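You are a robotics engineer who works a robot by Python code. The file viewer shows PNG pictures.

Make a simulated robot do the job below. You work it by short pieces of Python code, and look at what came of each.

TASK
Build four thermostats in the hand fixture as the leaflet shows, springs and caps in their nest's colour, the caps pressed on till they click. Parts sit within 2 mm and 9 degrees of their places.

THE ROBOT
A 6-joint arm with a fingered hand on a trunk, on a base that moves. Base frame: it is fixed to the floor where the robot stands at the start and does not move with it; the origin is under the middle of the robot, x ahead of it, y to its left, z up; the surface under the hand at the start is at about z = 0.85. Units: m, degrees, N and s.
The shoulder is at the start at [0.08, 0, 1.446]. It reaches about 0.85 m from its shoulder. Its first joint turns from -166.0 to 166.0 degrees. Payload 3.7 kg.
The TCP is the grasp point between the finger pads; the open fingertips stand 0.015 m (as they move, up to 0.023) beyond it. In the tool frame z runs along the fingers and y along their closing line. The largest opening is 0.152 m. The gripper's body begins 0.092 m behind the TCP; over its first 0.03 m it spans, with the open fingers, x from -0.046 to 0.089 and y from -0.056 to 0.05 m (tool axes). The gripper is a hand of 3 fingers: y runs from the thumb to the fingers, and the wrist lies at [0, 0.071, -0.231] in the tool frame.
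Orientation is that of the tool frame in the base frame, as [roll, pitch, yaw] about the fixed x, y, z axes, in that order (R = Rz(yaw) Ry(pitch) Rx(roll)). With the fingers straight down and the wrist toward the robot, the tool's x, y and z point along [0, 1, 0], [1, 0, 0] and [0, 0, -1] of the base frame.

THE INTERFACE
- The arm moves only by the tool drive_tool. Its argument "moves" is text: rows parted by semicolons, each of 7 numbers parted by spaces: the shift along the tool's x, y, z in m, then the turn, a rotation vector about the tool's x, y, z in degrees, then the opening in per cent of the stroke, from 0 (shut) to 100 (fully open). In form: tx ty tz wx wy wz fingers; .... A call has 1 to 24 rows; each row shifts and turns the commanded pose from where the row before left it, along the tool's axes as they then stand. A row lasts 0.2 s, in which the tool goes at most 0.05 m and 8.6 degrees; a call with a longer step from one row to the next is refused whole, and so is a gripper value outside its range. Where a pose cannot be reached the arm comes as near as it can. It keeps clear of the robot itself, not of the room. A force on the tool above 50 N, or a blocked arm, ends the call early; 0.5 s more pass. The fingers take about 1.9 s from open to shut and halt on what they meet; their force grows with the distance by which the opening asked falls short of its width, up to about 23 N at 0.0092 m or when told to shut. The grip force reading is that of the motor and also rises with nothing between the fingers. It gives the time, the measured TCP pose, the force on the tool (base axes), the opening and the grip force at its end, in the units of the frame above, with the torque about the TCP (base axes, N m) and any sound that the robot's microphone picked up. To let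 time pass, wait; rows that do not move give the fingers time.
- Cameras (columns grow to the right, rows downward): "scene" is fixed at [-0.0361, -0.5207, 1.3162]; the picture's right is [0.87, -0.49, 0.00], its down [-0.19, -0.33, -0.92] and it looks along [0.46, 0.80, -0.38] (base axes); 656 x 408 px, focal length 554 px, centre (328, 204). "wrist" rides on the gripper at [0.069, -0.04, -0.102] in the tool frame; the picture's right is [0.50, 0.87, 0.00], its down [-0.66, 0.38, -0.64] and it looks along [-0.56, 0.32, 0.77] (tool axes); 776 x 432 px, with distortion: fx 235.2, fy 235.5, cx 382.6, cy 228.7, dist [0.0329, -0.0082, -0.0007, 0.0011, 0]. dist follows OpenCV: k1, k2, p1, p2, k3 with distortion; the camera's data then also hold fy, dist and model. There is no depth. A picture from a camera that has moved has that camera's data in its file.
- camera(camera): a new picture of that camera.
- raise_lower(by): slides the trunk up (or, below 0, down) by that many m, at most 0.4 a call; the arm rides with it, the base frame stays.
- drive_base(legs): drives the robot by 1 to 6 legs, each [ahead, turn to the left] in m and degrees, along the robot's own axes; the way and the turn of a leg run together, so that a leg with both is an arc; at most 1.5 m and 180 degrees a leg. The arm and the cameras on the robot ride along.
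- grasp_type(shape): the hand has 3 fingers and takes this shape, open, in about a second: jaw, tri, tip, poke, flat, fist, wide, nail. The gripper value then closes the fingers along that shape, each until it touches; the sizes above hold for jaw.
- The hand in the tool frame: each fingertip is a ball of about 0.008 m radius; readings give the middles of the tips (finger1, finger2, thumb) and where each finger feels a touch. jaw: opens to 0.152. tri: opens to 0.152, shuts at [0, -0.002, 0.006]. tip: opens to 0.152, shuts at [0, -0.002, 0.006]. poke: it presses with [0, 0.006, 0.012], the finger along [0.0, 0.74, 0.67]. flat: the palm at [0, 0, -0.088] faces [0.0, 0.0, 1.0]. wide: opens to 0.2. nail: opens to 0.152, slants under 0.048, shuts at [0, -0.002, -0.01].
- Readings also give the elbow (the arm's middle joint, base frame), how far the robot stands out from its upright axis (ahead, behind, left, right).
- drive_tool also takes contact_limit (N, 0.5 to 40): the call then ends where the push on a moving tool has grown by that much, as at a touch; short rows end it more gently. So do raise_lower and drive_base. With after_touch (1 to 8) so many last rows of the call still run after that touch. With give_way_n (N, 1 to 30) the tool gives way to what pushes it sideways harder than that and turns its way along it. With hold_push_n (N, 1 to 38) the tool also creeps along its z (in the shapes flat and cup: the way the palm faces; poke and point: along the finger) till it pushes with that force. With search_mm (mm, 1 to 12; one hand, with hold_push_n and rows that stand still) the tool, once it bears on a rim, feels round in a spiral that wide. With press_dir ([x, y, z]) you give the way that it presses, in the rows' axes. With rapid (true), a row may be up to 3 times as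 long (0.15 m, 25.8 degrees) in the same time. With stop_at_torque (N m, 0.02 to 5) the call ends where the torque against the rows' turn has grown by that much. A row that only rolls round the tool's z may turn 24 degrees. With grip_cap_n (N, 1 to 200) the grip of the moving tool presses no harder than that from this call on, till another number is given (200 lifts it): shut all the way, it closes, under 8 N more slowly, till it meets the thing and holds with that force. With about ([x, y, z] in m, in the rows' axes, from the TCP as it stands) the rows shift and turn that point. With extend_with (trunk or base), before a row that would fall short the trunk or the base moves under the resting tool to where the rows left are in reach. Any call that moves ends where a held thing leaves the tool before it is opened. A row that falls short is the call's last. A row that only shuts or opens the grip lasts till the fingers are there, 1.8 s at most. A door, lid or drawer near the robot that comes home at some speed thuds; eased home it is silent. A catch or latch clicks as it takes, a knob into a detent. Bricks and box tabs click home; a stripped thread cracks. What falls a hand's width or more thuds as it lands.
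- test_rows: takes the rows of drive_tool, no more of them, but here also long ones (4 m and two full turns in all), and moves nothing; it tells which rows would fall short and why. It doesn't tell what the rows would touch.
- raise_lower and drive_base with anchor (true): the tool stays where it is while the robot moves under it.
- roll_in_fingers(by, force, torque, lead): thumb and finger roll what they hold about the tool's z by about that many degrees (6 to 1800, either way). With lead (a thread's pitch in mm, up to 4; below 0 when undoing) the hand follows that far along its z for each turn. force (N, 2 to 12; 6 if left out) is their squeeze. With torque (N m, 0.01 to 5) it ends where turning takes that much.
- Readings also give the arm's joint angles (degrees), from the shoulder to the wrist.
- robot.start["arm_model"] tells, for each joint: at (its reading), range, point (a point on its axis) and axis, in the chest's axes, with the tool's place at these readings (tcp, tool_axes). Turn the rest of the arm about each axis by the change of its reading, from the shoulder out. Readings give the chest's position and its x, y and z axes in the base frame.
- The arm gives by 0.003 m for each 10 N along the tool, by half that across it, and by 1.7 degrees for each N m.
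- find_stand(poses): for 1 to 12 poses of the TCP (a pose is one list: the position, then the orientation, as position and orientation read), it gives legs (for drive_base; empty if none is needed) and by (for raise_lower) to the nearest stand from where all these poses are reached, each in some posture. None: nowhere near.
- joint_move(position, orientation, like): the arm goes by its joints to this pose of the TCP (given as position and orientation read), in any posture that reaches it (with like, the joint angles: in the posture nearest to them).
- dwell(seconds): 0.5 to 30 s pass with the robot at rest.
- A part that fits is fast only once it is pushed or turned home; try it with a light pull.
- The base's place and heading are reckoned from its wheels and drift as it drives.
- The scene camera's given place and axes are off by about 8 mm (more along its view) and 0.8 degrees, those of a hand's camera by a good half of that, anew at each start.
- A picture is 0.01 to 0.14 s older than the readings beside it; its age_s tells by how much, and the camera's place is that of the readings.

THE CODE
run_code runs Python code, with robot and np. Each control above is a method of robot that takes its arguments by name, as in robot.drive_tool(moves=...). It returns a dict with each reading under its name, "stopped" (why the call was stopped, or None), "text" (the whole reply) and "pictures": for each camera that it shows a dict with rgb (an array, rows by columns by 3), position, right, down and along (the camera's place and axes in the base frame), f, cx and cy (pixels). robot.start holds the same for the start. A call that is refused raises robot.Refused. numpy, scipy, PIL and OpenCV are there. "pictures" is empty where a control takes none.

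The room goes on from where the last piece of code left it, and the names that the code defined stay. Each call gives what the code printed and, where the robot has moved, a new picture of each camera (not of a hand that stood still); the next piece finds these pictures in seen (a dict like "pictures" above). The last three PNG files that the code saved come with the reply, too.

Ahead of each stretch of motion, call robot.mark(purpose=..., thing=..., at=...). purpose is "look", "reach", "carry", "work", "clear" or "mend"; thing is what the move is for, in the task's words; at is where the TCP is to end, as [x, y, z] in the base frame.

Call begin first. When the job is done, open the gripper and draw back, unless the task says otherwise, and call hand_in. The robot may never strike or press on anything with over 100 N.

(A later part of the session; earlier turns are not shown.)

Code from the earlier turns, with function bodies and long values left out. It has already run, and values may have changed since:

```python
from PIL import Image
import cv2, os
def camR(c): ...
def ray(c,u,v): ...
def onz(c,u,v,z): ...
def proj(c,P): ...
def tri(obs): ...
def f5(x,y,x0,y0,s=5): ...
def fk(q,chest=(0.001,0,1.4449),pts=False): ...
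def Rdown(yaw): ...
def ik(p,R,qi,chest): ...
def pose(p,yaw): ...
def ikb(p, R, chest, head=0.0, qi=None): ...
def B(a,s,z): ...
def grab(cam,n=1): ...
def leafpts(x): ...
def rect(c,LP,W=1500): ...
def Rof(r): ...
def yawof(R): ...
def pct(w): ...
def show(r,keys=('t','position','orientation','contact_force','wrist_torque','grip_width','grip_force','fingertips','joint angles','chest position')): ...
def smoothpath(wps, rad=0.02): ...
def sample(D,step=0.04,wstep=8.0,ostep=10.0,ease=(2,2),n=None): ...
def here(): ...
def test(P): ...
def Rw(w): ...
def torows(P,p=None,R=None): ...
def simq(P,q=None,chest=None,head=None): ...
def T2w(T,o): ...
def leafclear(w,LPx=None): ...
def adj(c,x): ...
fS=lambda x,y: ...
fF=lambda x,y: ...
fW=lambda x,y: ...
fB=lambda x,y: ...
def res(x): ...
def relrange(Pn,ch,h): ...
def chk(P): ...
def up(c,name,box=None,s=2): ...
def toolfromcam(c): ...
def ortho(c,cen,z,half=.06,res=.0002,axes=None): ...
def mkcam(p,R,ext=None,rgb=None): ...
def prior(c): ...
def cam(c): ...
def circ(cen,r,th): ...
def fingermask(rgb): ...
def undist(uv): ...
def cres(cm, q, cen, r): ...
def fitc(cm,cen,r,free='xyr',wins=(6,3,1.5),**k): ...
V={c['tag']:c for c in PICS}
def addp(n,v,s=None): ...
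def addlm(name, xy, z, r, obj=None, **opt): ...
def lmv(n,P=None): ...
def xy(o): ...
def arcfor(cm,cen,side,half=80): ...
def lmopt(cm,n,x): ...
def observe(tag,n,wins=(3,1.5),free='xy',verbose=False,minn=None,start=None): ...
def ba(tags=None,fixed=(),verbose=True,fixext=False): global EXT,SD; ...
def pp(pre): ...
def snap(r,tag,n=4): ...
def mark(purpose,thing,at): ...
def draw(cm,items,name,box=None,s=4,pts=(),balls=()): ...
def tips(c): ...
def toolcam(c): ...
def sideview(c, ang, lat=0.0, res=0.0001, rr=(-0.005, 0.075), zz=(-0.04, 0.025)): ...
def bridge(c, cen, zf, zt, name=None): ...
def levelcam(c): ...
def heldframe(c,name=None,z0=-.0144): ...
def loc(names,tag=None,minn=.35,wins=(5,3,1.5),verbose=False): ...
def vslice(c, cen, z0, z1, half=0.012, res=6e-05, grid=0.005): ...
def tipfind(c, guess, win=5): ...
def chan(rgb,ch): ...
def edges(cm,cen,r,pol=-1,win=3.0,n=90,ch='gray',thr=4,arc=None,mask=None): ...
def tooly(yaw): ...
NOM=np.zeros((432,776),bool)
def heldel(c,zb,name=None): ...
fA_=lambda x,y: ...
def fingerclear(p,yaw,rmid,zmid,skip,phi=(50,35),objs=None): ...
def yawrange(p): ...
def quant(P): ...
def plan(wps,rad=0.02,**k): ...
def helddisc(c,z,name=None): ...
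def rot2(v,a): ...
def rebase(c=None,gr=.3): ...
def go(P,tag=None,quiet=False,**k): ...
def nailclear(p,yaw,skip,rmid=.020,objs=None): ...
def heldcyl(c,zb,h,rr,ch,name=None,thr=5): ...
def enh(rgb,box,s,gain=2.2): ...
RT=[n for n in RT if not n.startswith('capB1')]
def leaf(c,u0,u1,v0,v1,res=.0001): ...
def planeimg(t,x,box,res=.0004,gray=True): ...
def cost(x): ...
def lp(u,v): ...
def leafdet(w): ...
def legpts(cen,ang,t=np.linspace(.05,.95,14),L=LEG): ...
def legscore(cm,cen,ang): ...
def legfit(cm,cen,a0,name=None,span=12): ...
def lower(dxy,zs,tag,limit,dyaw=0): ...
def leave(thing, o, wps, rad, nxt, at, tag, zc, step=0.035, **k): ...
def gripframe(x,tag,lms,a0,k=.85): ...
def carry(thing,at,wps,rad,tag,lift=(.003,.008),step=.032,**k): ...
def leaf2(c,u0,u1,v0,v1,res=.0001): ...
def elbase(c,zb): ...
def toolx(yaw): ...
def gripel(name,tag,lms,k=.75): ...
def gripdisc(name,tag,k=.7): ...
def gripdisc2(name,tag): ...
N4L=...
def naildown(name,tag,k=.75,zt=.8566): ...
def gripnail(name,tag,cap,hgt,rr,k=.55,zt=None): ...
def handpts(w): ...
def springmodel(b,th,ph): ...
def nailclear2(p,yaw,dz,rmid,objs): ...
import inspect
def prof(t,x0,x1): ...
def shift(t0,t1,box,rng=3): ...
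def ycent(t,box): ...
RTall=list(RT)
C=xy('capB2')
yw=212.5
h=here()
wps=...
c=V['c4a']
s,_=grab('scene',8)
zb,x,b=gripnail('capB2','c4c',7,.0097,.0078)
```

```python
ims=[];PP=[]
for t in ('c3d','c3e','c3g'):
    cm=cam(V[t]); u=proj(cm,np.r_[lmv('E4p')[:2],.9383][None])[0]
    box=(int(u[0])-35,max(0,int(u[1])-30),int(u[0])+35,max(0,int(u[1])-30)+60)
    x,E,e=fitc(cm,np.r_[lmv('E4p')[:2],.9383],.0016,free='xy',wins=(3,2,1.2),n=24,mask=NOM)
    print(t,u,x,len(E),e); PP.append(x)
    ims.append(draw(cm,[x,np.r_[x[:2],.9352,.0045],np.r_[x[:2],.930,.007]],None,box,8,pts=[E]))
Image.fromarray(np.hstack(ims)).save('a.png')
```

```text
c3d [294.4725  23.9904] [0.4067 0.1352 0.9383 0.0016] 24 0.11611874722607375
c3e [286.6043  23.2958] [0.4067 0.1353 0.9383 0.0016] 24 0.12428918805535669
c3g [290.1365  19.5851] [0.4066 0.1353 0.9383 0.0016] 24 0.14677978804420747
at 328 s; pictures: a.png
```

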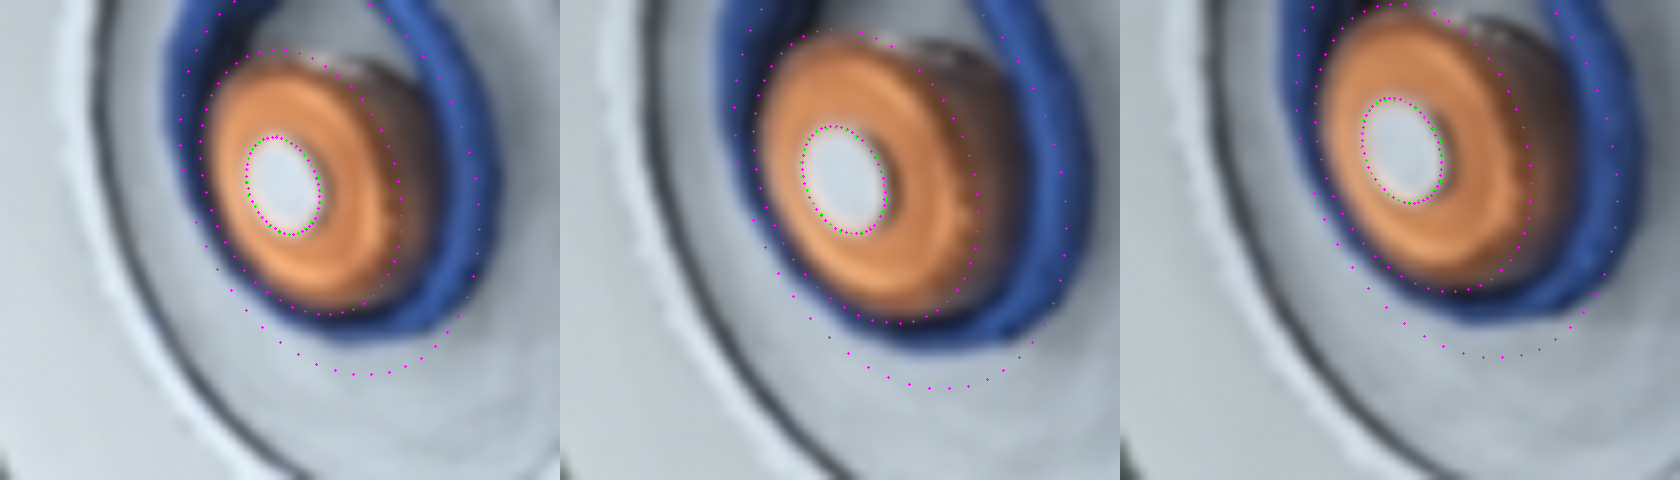

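```python
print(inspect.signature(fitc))
ims=[]
for t,n in (('c3d','E4p'),('c2d','E3p')):
    cm=cam(V[t]); u=proj(cm,np.r_[lmv(n)[:2],.93][None])[0]; print(t,u, cm['position'])
    # top view at z=0.930
    g=np.arange(-.018,.018,.00005); X,Y=np.meshgrid(g,g); c0=lmv(n)[:2]
    Pn=np.c_[c0[0]-Y.ravel(),c0[1]-X.ravel(),np.full(X.size,.9295)]; m=proj(cm,Pn).reshape(*X.shape,2).astype(np.float32)
    im=cv2.remap(cm['rgb'],m[...,0],m[...,1],cv2.INTER_CUBIC)
    for rr in (.005,.007,.009): cv2.circle(im,(360,360),int(rr/.00005),(255,255,0),1)
    ims.append(im)
Image.fromarray(np.hstack(ims)).save('a.png')
s,_=grab('scene',12)
Image.fromarray(enh(s['rgb'],(355,232,392,270),24,gain=1.0)).save('b.png')
up(V['c3a'],'c.png',(590,340,680,432),10)
```

```text
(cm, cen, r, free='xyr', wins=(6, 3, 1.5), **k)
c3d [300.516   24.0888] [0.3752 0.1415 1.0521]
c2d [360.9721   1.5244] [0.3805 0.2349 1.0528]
at 328 s; pictures: a.png, b.png, c.png
```

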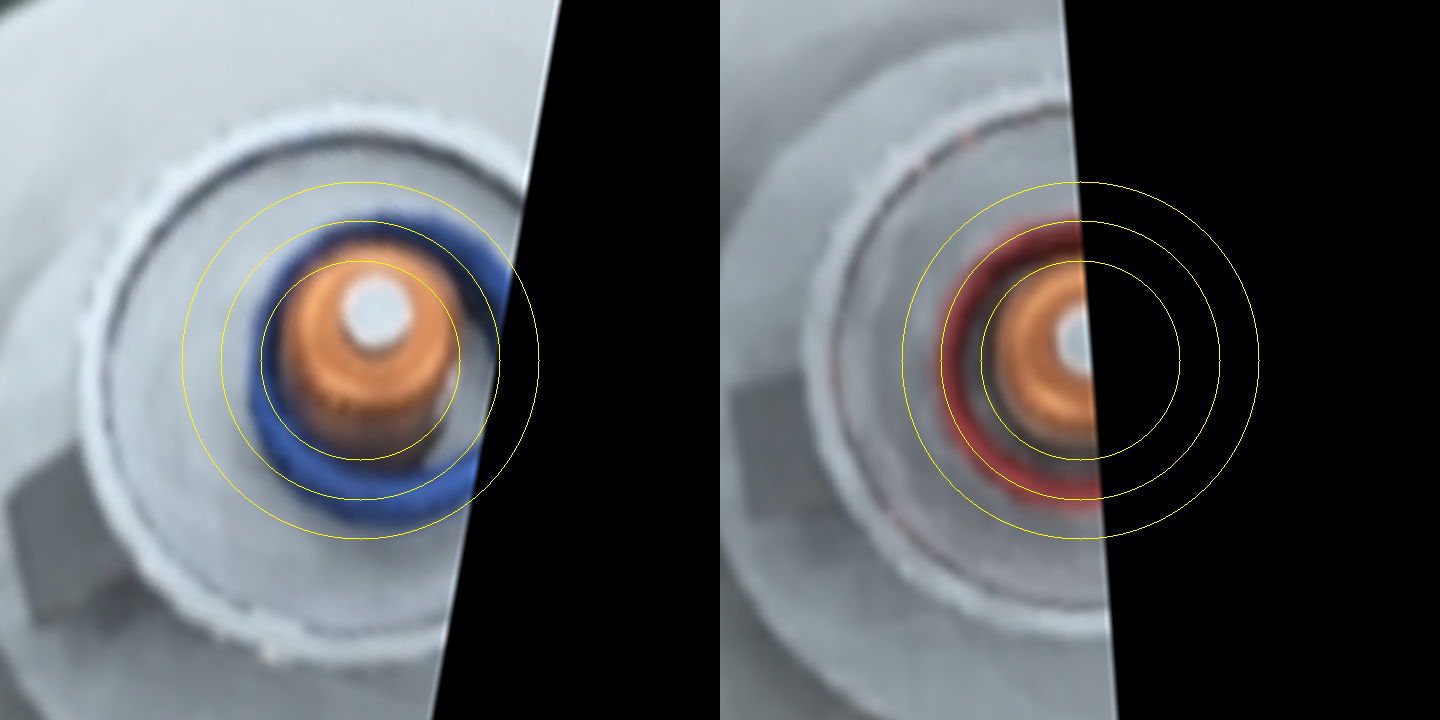

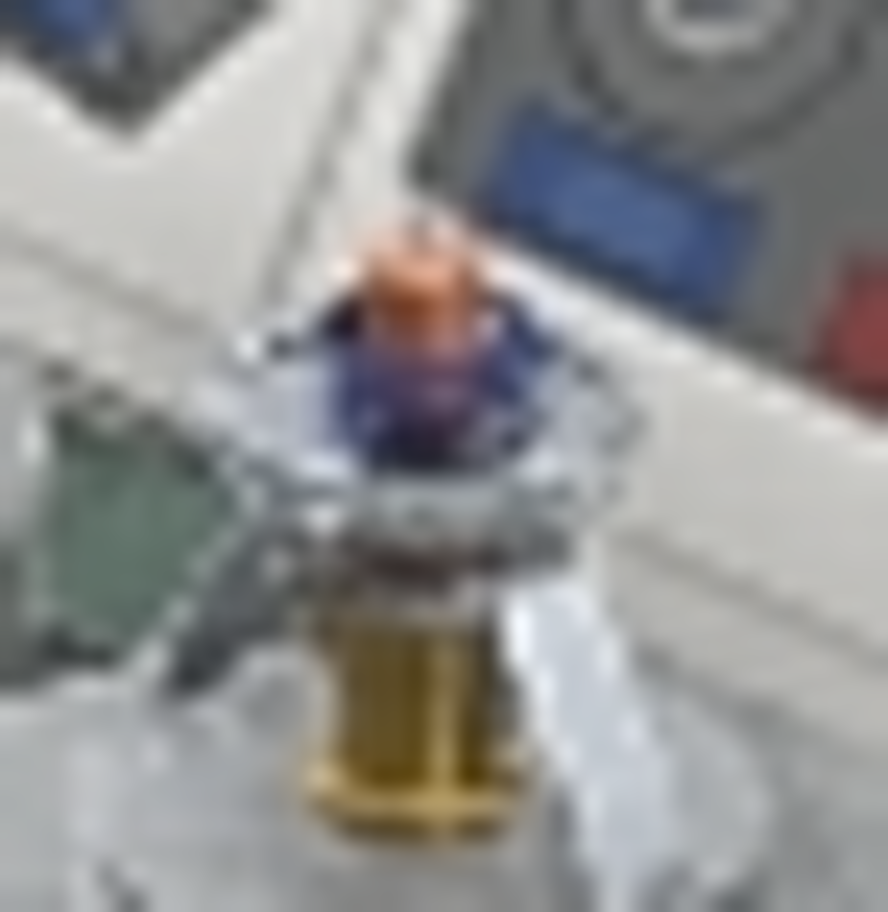

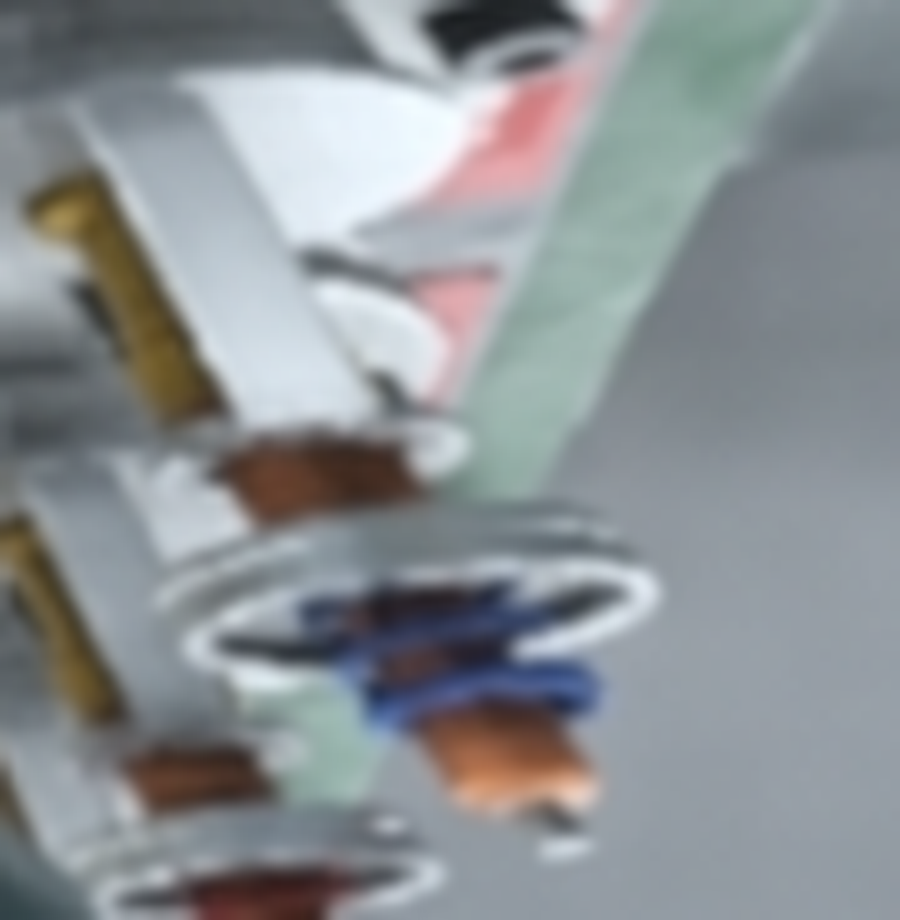

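```python
print(lmv('n4'),lmv('F4'))
rebase(); h=here(); yw=221
offc=rot2([.0001,-.0002],yw-h[3]); PIN=np.array([.40665,.1354]); T=PIN-offc
wps=[[h[0],h[1],.900,h[3],0],[.432,.020,.955,217,0],[T[0]+.004,T[1]-.025,.962,yw-.5,0],[T[0],T[1],.960,yw,0],[T[0],T[1],.9405,yw,0]]
r=carry('blue cap',[T[0],T[1],.9405],wps,[.025,.04,.012,.010],'c4d',lift=(.002,.006),step=.032)
N4=[n for n in N4L if n!='sR1t']
loc(N4,'c4d'); c=V['c4d']
x,b=heldcyl(c,zb,.0097,.0078,'blue','b.png'); print('pin-TCP',((PIN-c['pose'][0][:2])*1e3).round(2))
up(c,'a.png',(330,150,440,270),8)
```

```text
[0.4068 0.1358 0.8855 0.041 ] [0.4067 0.1355 0.8954 0.0234]
rebase mm [ 0.04  0.55 -0.  ] deg [ 0.1  -0.13 -0.01]
rows 14 ik err 0.0 q min [  76.   -1.   73.  -24.  -96. -163.] max [ 107.   25.  130.  -11.  -59. -150.] leaf 0.09
t: 331.3
position: [0.4055, 0.1366, 0.9409]
orientation: [-180.0, 0.1, -139.0]
contact_force: [0.1, -0.3, 0.1]
wrist_torque: [0.03, 0.03, 0.01]
grip_width: 0.013
grip_force: 7.3
fingertips: [[0.0123, 0.0061, -0.0111], [-0.0118, 0.0072, -0.011], [-0.0007, -0.0143, -0.0111]]
touch: [[0.0072, 0.0034, -0.0097], [-0.0057, 0.004, -0.01], [-0.0007, -0.0075, -0.0106]]
joint angles: [75.9, -1.4, 0.0, 127.8, -23.7, -92.9, -149.7]
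c4d seen [('n2', 0.32), ('n4', 0.25), ('sc20', 0.42), ('sc31', 0.77), ('sc41', 0.18), ('sc42', 0.14), ('F3', 0.59), ('F4', 0.21), ('fs1', 0.16), ('fs2', 0.14), ('tscr3', 0.33)]
 pose [0.406  0.1357 0.9409] 220.95 -cmd [-0.47  0.16  0.42] -read [ 0.55 -0.86  0.02] tilt [0.06 0.08]
c4d top [ 0.54  0.4  12.13  7.8 ] 28 0.28 foot [ 0.65 -0.2   2.43  7.8 ] 14 0.19
pin-TCP [ 0.6  -0.34]
at 331 s; pictures: scene, wrist, b.png, a.png
```

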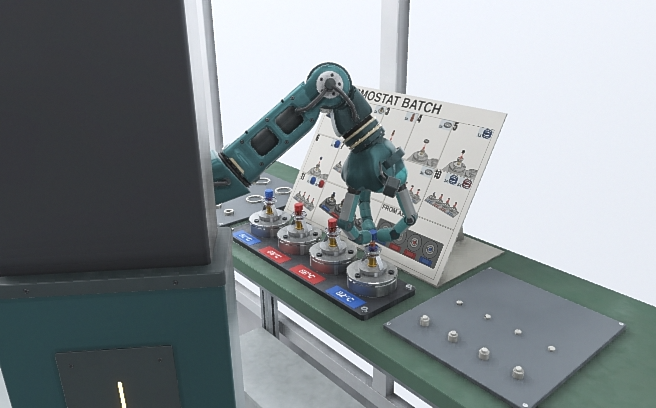

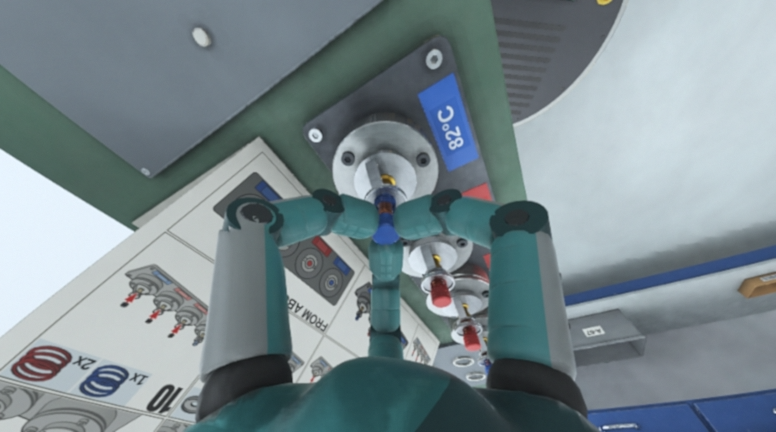

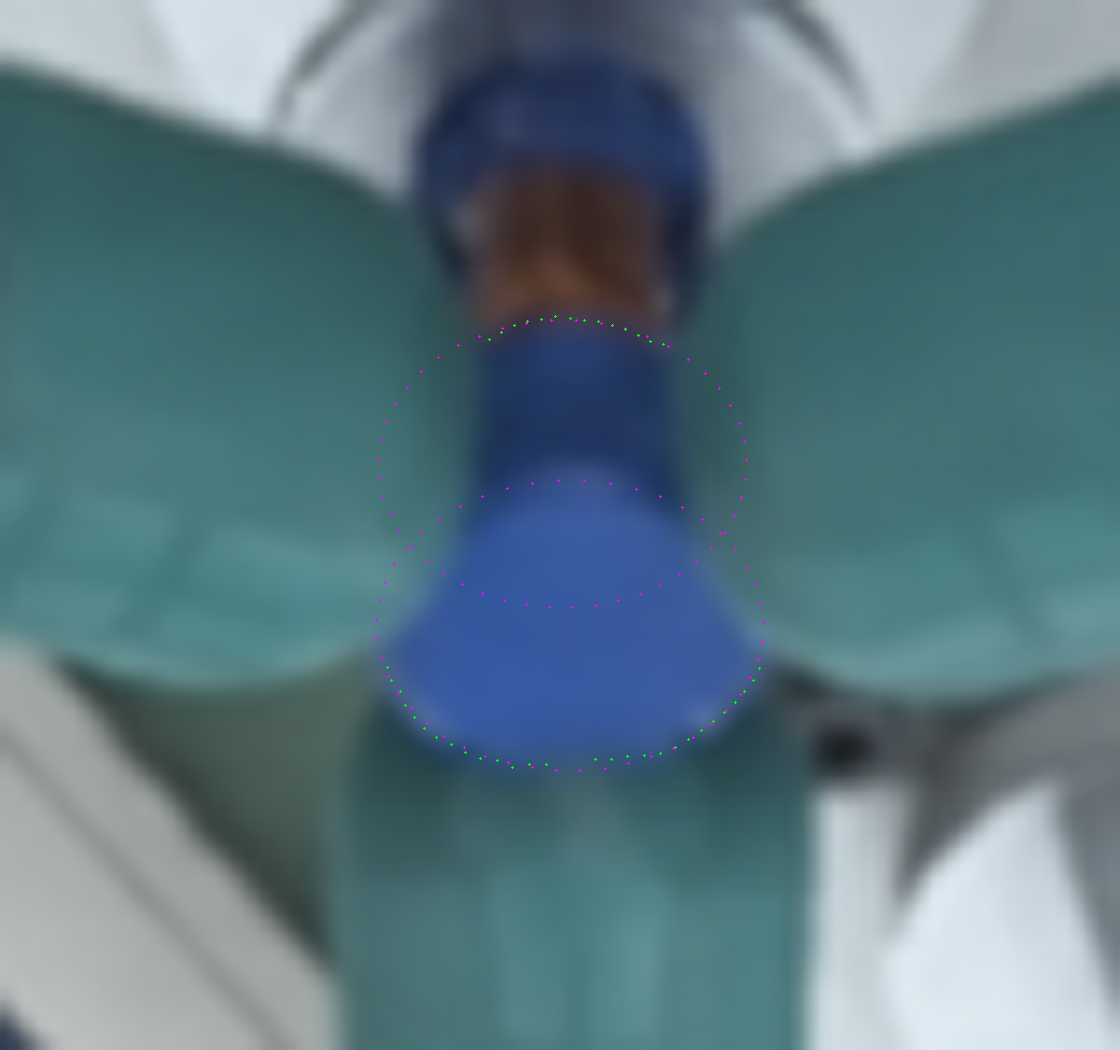

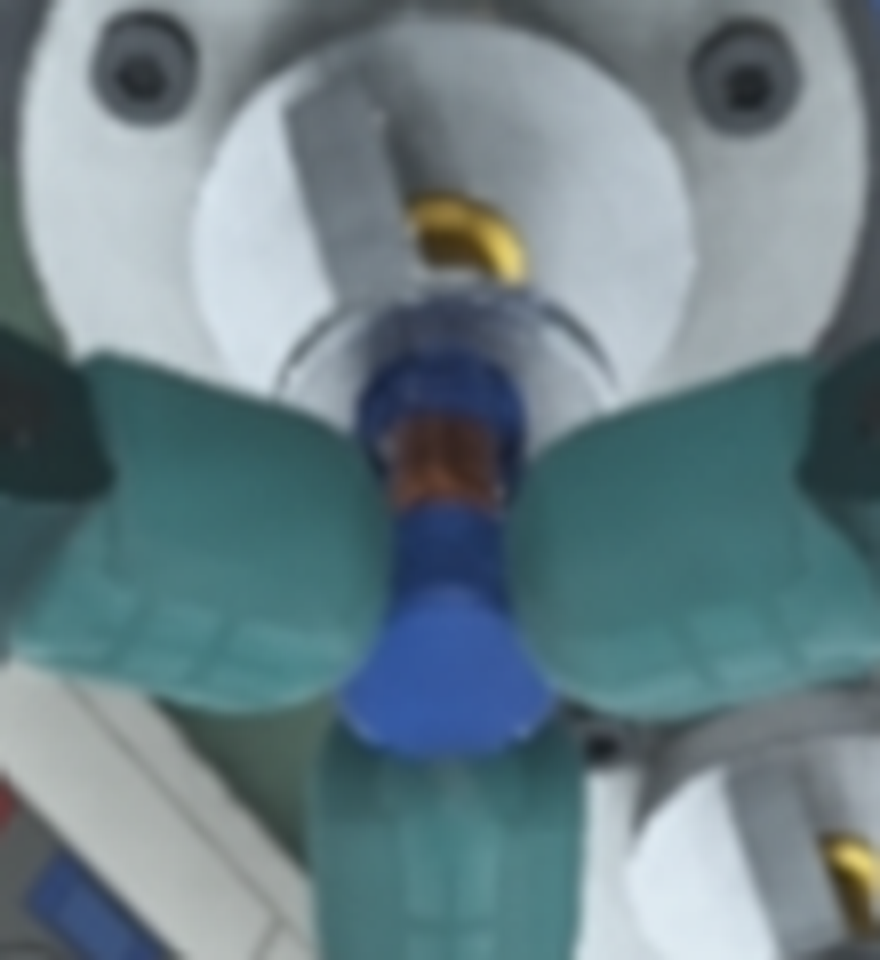

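```python
rebase(); h=here(); d=np.array([0,0.])
mark('work','blue cap',[h[0],h[1],.929])
r=lower(d,[.9384,.9362,.9347,.9332,.9317,.9302,.9292,.9282,.9272],'c4e',4.0); loc(N4,'c4e'); c=V['c4e']
x,b=heldcyl(c,zb,.0097,.0078,'blue','b.png'); print('pin-TCP',((PIN-c['pose'][0][:2])*1e3).round(2))
```

```text
rebase mm [-0.47  0.16  0.42] deg [ 0.08 -0.06 -0.05]
t: 333.6
position: [0.4057, 0.1351, 0.928]
orientation: [-180.0, 0.1, -138.9]
contact_force: [0.0, 0.8, 3.4]
wrist_torque: [-0.03, 0.03, 0.03]
grip_width: 0.0136
grip_force: 6.6
fingertips: [[0.0123, 0.0061, -0.0111], [-0.0118, 0.0072, -0.011], [-0.0007, -0.0143, -0.0111]]
touch: [[0.0064, 0.0049, -0.0098], [-0.0064, 0.0041, -0.0115], [0.0, -0.008, -0.0111]]
joint angles: [76.0, -2.5, 0.0, 125.9, -23.6, -90.0, -148.6]
heard: snap
c4e seen [('n2', 0.32), ('n4', 0.25), ('sc30', 0.68), ('sc31', 0.36), ('sc41', 0.15), ('sc42', 0.23), ('F3', 0.58), ('F4', 0.24), ('fs1', 0.12), ('fs2', 0.15), ('tscr3', 0.29)]
 pose [0.4061 0.1354 0.9281] 221.0 -cmd [ 0.01 -0.32  0.94] -read [0.36 0.33 0.14] tilt [0.11 0.07]
c4e top [ 0.94  1.68 12.13  7.8 ] 30 0.3 foot [ 0.16 -1.13  2.43  7.8 ] 14 0.17
pin-TCP [ 0.59 -0.03]
at 334 s; pictures: scene, wrist, b.png
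```

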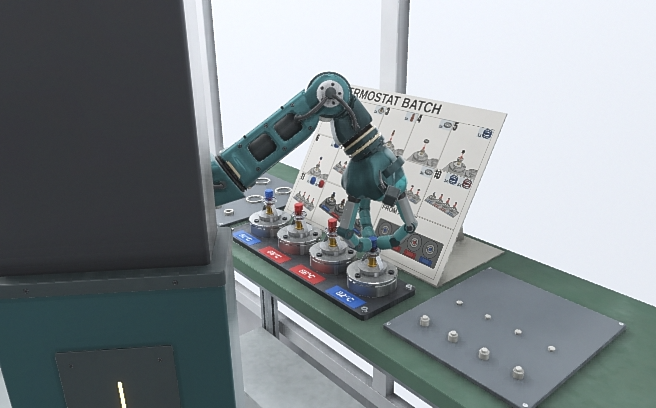

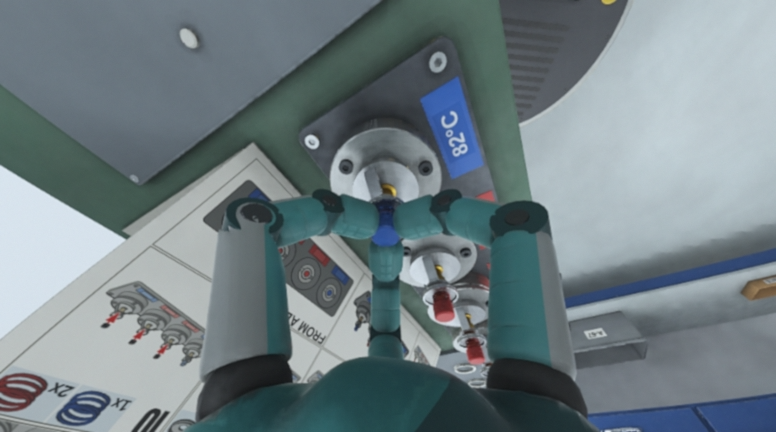

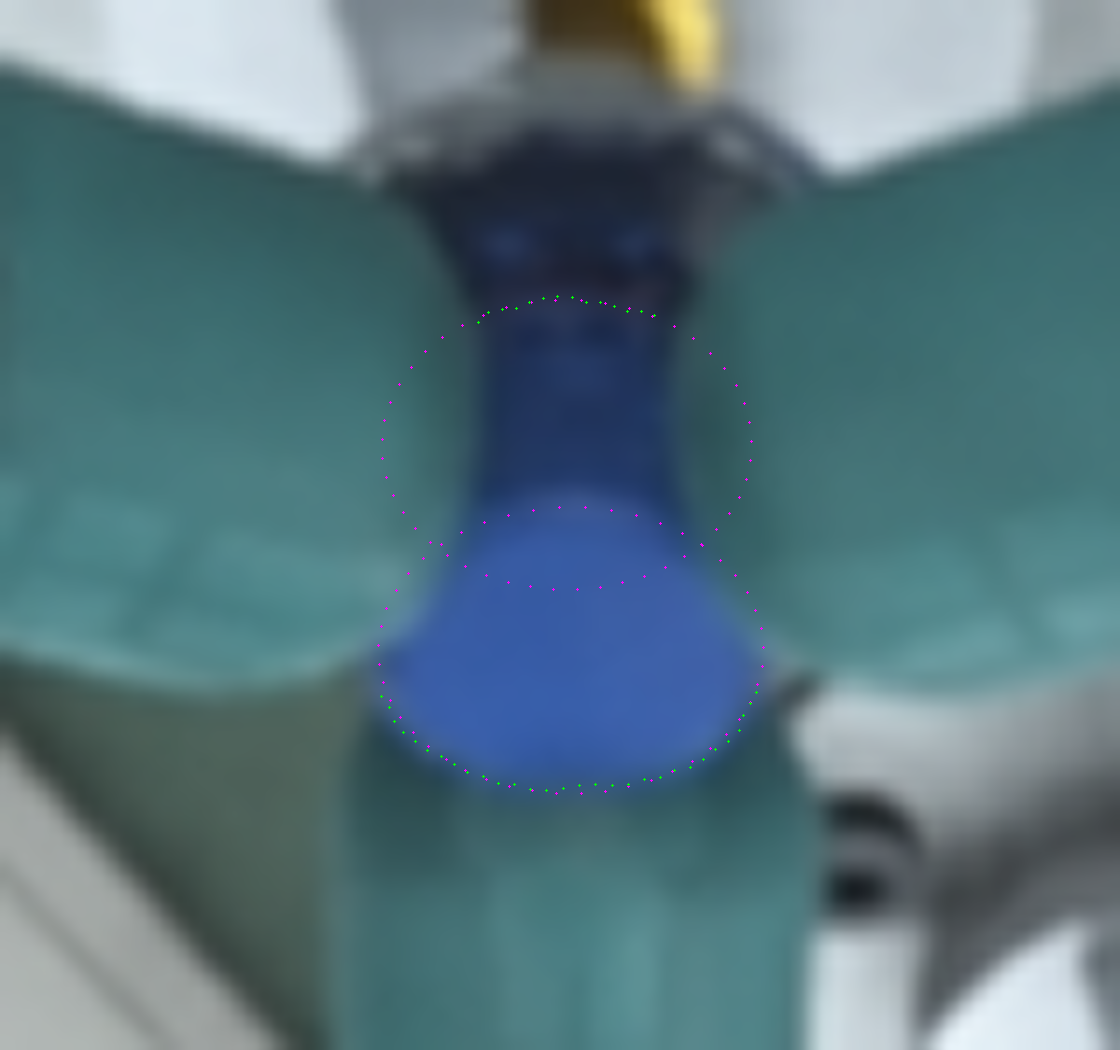

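```python
h=here(); print(h)
mark('work','blue cap',[h[0],h[1],.9315])
r=lower((0,0),[.9287,.9302,.9315],'c4f',None) if False else go(np.array([[h[0],h[1],z,h[3],0] for z in (.9286,.930,.9313)]),'c4f')
loc([n for n in N4 if n not in('F4','F3')],'c4f')
ims=[enh(V[t]['rgb'],(346,150,426,260),8,gain=1.2) for t in ('c4e','c4f')]
Image.fromarray(np.hstack(ims)).save('a.png')
for nm,box in dict(frame=(368,154,404,168),discrim=(370,197,402,203),screw=(338,158,354,174)).items(): print(nm,shift('c4e','c4f',box,4))
for z,rr in ((.8954,.0234),(.925,.014)):
    pt=np.r_[xy('F4')+rr*toolx(221+30),z][None]; print(z,proj(cam(V['c4e']),pt),proj(cam(V['c4f']),pt)-proj(cam(V['c4e']),pt))
```

```text
[  0.406    0.1357   0.9272 220.9849   0.    ]
t: 334.7
position: [0.4065, 0.1344, 0.9313]
orientation: [179.9, 0.1, -139.0]
contact_force: [-0.5, -0.1, -0.9]
wrist_torque: [-0.02, -0.01, -0.01]
grip_width: 0.013
grip_force: 7.2
fingertips: [[0.0118, 0.0081, -0.0096], [-0.0118, 0.0072, -0.011], [-0.0005, -0.0149, -0.0114]]
touch: [[0.0067, 0.0041, -0.0086], [-0.0053, 0.0035, -0.0087], [0.0015, -0.0077, -0.0109]]
joint angles: [76.1, -2.3, 0.0, 126.4, -23.5, -90.7, -148.9]
c4f seen [('n2', 0.33), ('n4', 0.21), ('sc20', 0.43), ('sc30', 0.77), ('sc31', 0.24), ('sc41', 0.14), ('sc42', 0.08), ('fs1', 0.12), ('fs2', 0.14), ('tscr3', 0.23)]
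 pose [0.4062 0.135  0.931 ] 220.99 -cmd [ 0.2  -0.7  -0.35] -read [-0.25  0.64 -0.35] tilt [0.04 0.13]
frame [ 0.938 -0.1   -0.4  ]
discrim [ 0.9 -1.  -1.3]
screw [ 0.979  1.    -1.4  ]
0.8954 [[385.4288 160.4879]] [[ 0.3849 -1.4348]]
0.925 [[385.2409 198.3125]] [[ 0.5112 -2.207 ]]
at 335 s; pictures: scene, wrist, a.png
```

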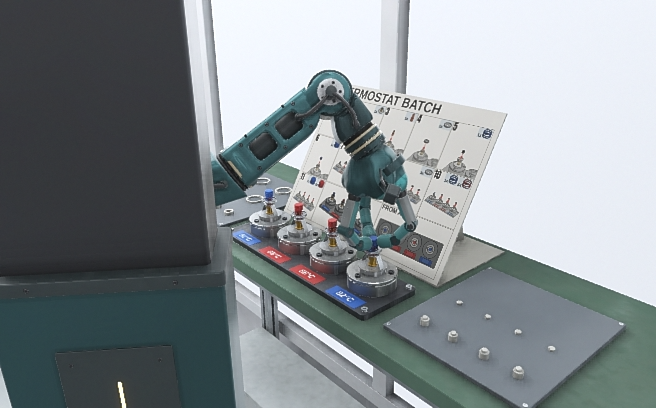

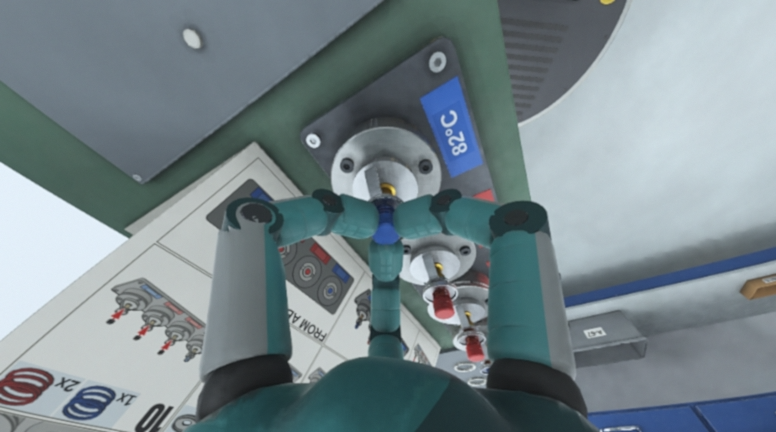

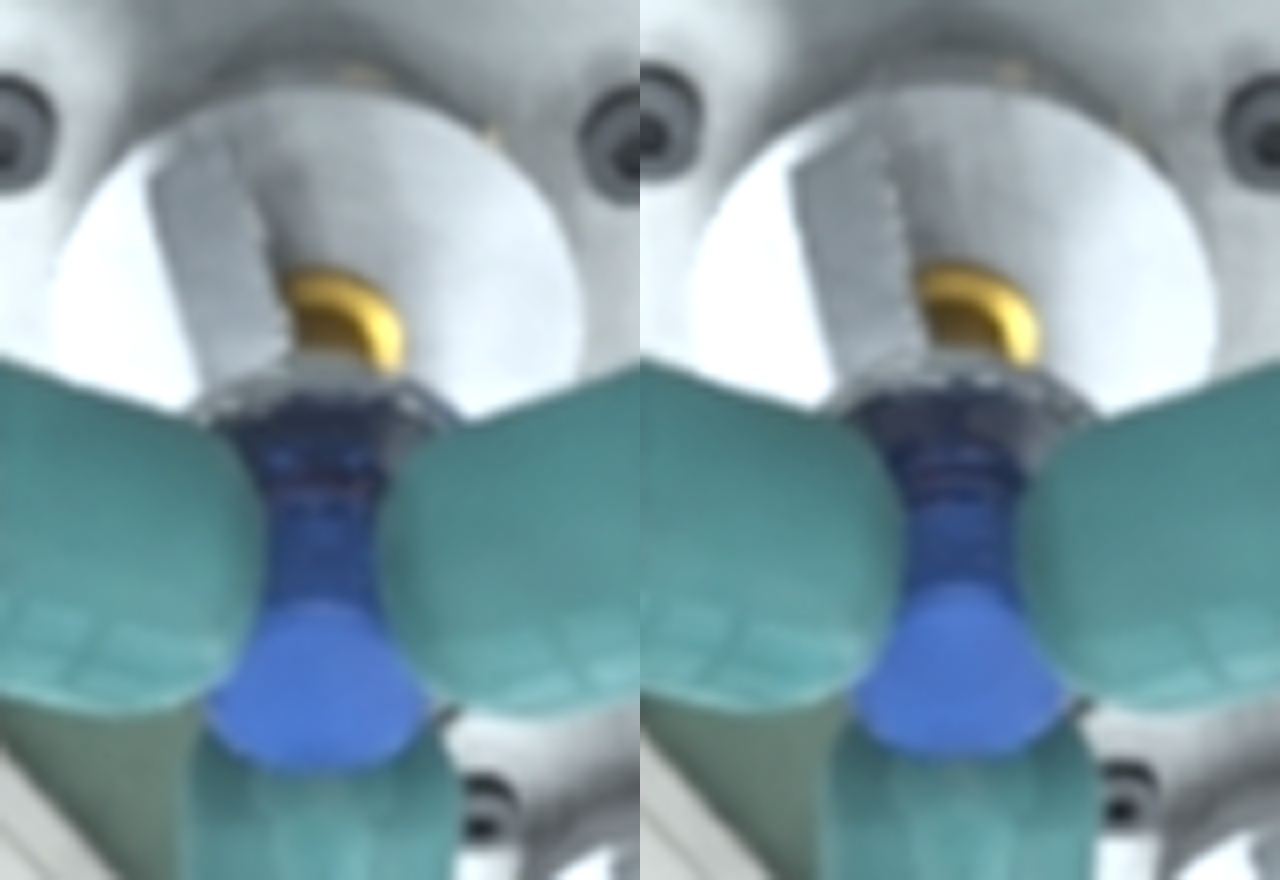

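```python
rebase(); h=here()
mark('work','blue cap',[h[0],h[1]+.0003,.9292])
r=lower((0,.0003),[.930,.9292],None,2.5)
h=here(); mark('clear','blue cap',[h[0],h[1],1.0])
r=go(np.array([np.r_[h[:4],19]]),'c4g'); loc([n for n in N4 if n not in('F3',)],'c4g')
Image.fromarray(np.hstack([enh(V[t]['rgb'],(346,150,426,260),8,gain=1.3) for t in ('c4d','c4g')])).save('a.png')
```

```text
rebase mm [ 0.2  -0.7  -0.35] deg [ 0.13 -0.04  0.01]
t: 335.6
position: [0.4067, 0.1361, 0.9293]
orientation: [-180.0, 0.1, -139.0]
contact_force: [0.5, -0.2, 1.5]
wrist_torque: [-0.02, 0.01, 0.01]
grip_width: 0.013
grip_force: 7.8
fingertips: [[0.0123, 0.0066, -0.0109], [-0.0118, 0.0072, -0.011], [-0.0005, -0.0149, -0.0114]]
touch: [[0.0069, 0.004, -0.0101], [-0.0059, 0.004, -0.0092], [-0.0002, -0.0079, -0.0108]]
joint angles: [76.1, -2.4, 0.0, 126.2, -23.5, -90.4, -148.8]
t: 336.8
position: [0.4067, 0.136, 0.9288]
orientation: [179.9, 0.1, -139.0]
contact_force: [-0.1, -0.2, -0.7]
mean force: [-0.01, 0.04, 0.47]
wrist_torque: [-0.03, 0.0, -0.01]
grip_width: 0.0278
grip_force: 0.1
fingertips: [[0.019, 0.0114, -0.0102], [-0.0189, 0.0109, -0.0095], [-0.0006, -0.0234, -0.0103]]
joint angles: [76.1, -2.5, 0.0, 126.1, -23.5, -90.3, -148.7]
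c4g seen [('n2', 0.43), ('n3', 0.29), ('n4', 0.2), ('sc20', 0.27), ('sc21', 0.14), ('sc30', 0.43), ('sc31', 0.09), ('sc32', 0.22), ('sc41', 0.18), ('sc42', 0.19), ('F4', 0.58), ('fs1', 0.12), ('fs2', 0.19), ('tscr3', 0.3)]
 pose [0.4057 0.1352 0.9291] 221.0 -cmd [-0.55 -0.15 -0.12] -read [-1.   -0.81  0.28] tilt [0.1 0.2]
at 337 s; pictures: scene, wrist, a.png
```

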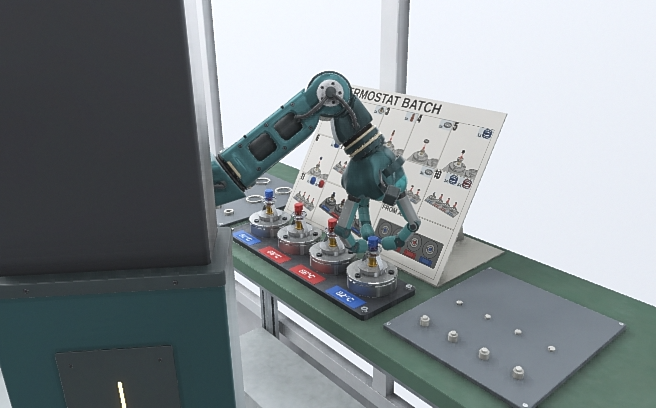

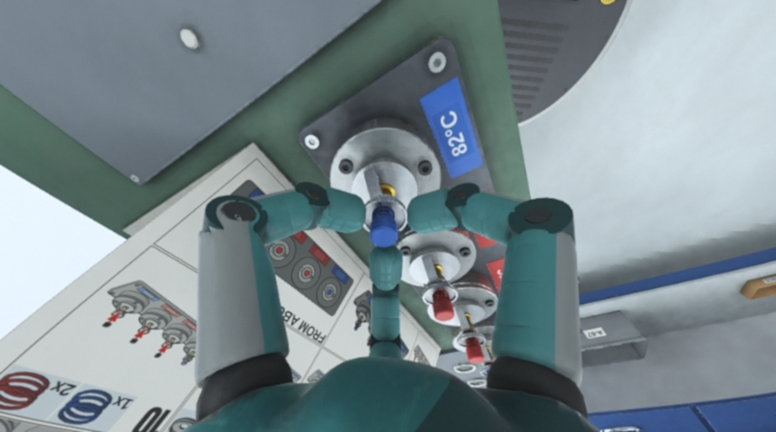

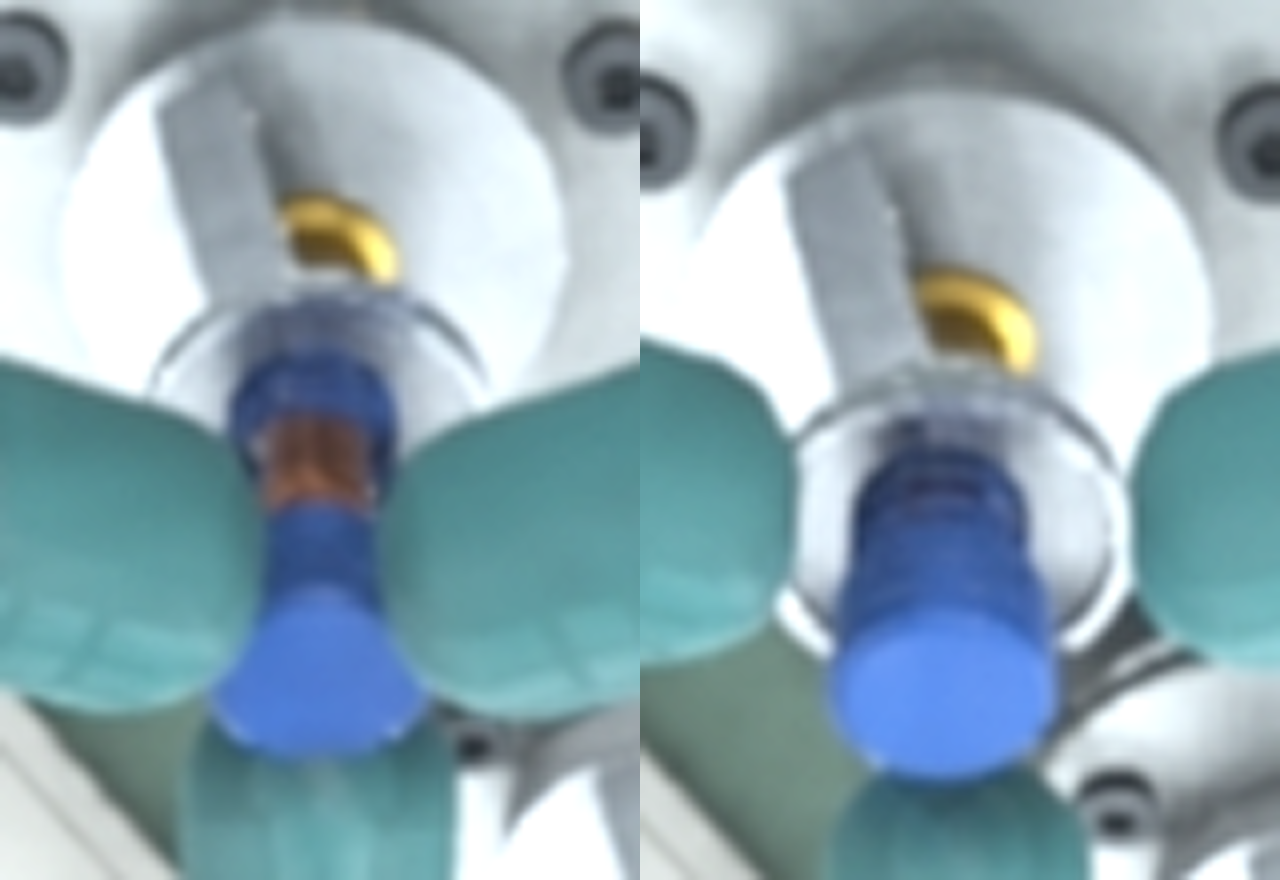

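```python
c=V['c4g']; cm=cam(c); N=lmv('n4')[:2]; items=[];pts=[]
def ft(cm,z,rr,N,**k):
    x,E,e=fitc(cm,np.r_[N,z],rr,mask=NOM,**k); 
    if x is not None: items.append(x); pts.append(E); print('z',z,'r',rr,'off',((x[:2]-N)*1e3).round(2),(x[2:]*1e3).round(2),len(E),round(e,2))
    else: print(z,'none')
    return x
ft(cm,.8954,.0234,N,free='xy',wins=(3,2,1.2),n=40,arc=arcfor(cm,N,'near',75))
ft(cm,.925,.0138,N,free='xy',wins=(3,2,1.2),n=60,arc=arcfor(cm,N,'near',150))
ft(cm,.9213,.007,N,free='xy',wins=(3,2,1.2),n=30,ch='blue',thr=4,arc=arcfor(cm,N,'near',85))
ft(cm,.9425,.0078,N,free='xy',wins=(3,2,1.2),n=30,ch='blue',thr=4,arc=arcfor(cm,N,'far',85))
draw(cm,items+[np.r_[N,.9213,.007]],'a.png',(340,150,430,260),10,pts=pts)
# the same for the hover pictures of nests 2, 3, 4
for t,n,ch in (('c2d','n2','red'),('c3d','n3','red'),('c4d','n4','blue'),('c1d','n1','blue')):
    print(t); items=[];pts=[]; cm=cam(V[t]); N=lmv(n)[:2]
    ft(cm,.8954,.0234,N,free='xy',wins=(3,2,1.2),n=40,arc=arcfor(cm,N,'near',75))
    ft(cm,.925,.0138,N,free='xy',wins=(3,2,1.2),n=60,arc=arcfor(cm,N,'near',70))
    ft(cm,.9213,.007,N,free='xy',wins=(3,2,1.2),n=30,ch=ch,thr=4,arc=arcfor(cm,N,'near',85))
```

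```text
z 0.8954 r 0.0234 off [0.41 0.01] [895.4  23.4] 40 0.21
z 0.925 r 0.0138 off [ 0.04 -0.12] [925.   13.8] 27 0.35
z 0.9213 r 0.007 off [0.96 0.88] [921.3   7. ] 11 0.23
z 0.9425 r 0.0078 off [0.66 0.02] [942.5   7.8] 30 0.12
c2d
z 0.8954 r 0.0234 off [-0.01 -0.22] [895.4  23.4] 40 0.19
z 0.925 r 0.0138 off [ 0.33 -0.18] [925.   13.8] 41 0.22
z 0.9213 r 0.007 off [-0.53  1.83] [921.3   7. ] 27 0.24
c3d
z 0.8954 r 0.0234 off [ 0.25 -0.26] [895.4  23.4] 40 0.25
z 0.925 r 0.0138 off [ 0.41 -1.02] [925.   13.8] 44 0.22
z 0.9213 r 0.007 off [-0.    1.83] [921.3   7. ] 30 0.23
c4d
z 0.8954 r 0.0234 off [-0.14 -0.14] [895.4  23.4] 39 0.2
z 0.925 r 0.0138 off [-0.6  -0.54] [925.   13.8] 40 0.14
z 0.9213 r 0.007 off [-0.21 -0.35] [921.3   7. ] 27 0.35
c1d
z 0.8954 r 0.0234 off [0.19 0.29] [895.4  23.4] 40 0.21
z 0.925 r 0.0138 off [-0.47  1.44] [925.   13.8] 26 0.17
z 0.9213 r 0.007 off [-0.36  2.65] [921.3   7. ] 25 0.25
at 337 s; pictures: a.png
```

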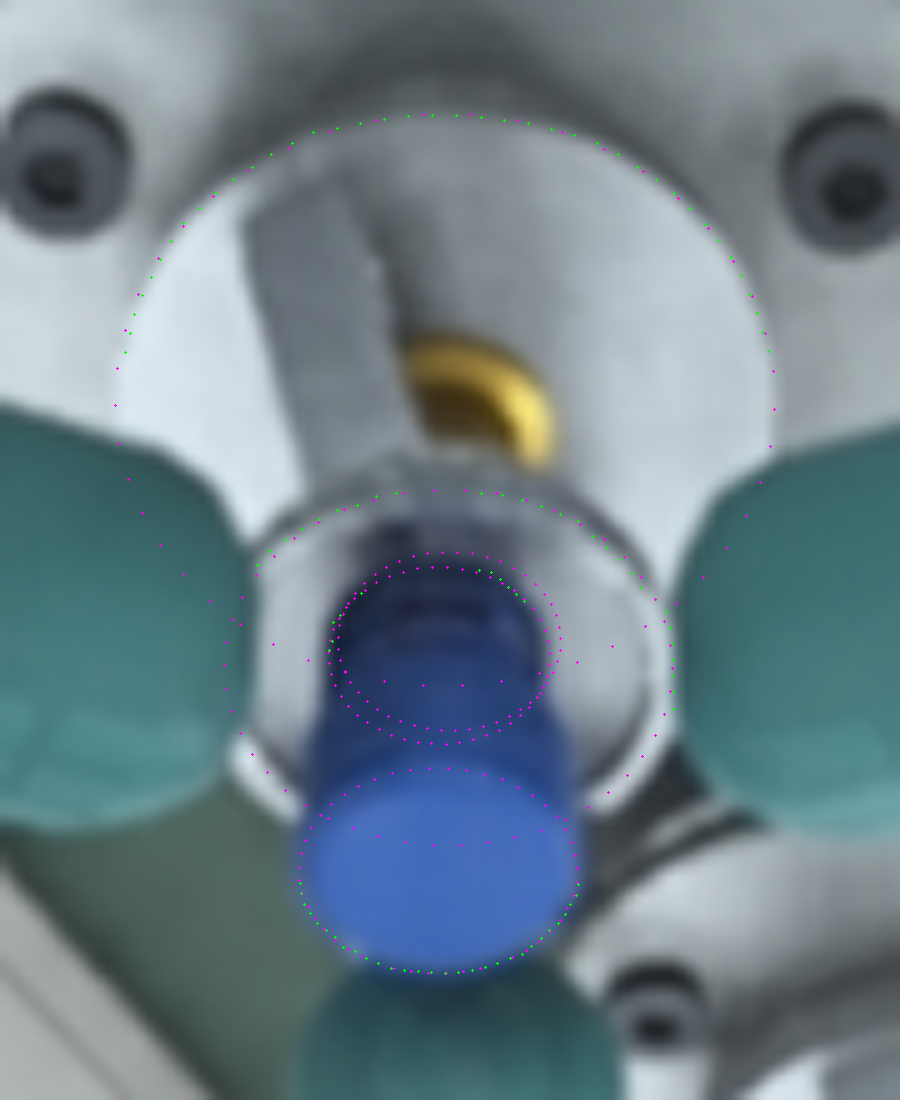

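```python
rebase(); h=here()
wps=[[h[0],h[1],.975,h[3],19],[.385,.125,1.035,226,100]]
P=plan(wps,.012,step=.03); print(P.round(3)); ok=chk(P)
if ok and min(leafclear(w) for w in P)>.02:
    mark('clear','blue cap',wps[-1]); r=go(P,'end'); 
    loc(['n1','n2','n3','n4']+['sc%d%d'%(i,j) for i in (1,2,3,4) for j in range(3)]+['fs1','fs2','fs3','fs4'],'end')
    s,_=grab('scene',12); SEND=s; up(s,'a.png',(225,175,425,325),7); up(V['end'],'b.png',(300,90,520,340),5)
```

```text
rebase mm [-0.55 -0.15 -0.12] deg [ 0.2  -0.1   0.02]
[[  0.406   0.135   0.938 220.993  19.   ]
 [  0.406   0.135   0.957 220.993  19.   ]
 [  0.404   0.134   0.978 221.383  25.323]
 [  0.402   0.133   0.987 221.961  34.658]
 [  0.399   0.132   0.994 222.538  43.992]
 [  0.397   0.131   1.    223.115  53.327]
 [  0.395   0.13    1.007 223.692  62.661]
 [  0.392   0.129   1.014 224.269  71.996]
 [  0.39    0.127   1.021 224.846  81.331]
 [  0.387   0.126   1.028 225.423  90.665]
 [  0.386   0.125   1.033 225.808  96.888]
 [  0.385   0.125   1.035 226.    100.   ]]
rows 12 ik err 0.0 q min [  76.   -2.  127.  -24. -114. -165.] max [  80.    8.  144.  -20.  -92. -150.] leaf 0.086
t: 339.7
position: [0.3864, 0.126, 1.0357]
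orientation: [179.8, -0.2, -134.0]
contact_force: [0.0, 0.3, -0.1]
wrist_torque: [0.02, -0.01, 0.02]
grip_width: 0.1076
grip_force: 0.1
fingertips: [[0.0554, 0.0318, 0.0056], [-0.0546, 0.0321, 0.006], [0.0005, -0.0639, 0.0058]]
joint angles: [80.0, 7.9, 0.0, 143.4, -20.4, -114.0, -165.2]
end seen [('n1', 0.42), ('n2', 0.35), ('n3', 0.2), ('n4', 0.21), ('sc10', 0.4), ('sc11', 0.56), ('sc20', 0.75), ('sc21', 0.2), ('sc22', 0.23), ('sc31', 0.62), ('sc32', 0.42), ('sc41', 0.22), ('fs1', 0.21), ('fs2', 0.1), ('fs3', 0.25)]
 pose [0.3863 0.126  1.0349] 226.04 -cmd [ 1.31  1.01 -0.11] -read [-0.09  0.01 -0.81] tilt [-0.3   0.23]
at 340 s; pictures: scene, wrist, a.png, b.png
```

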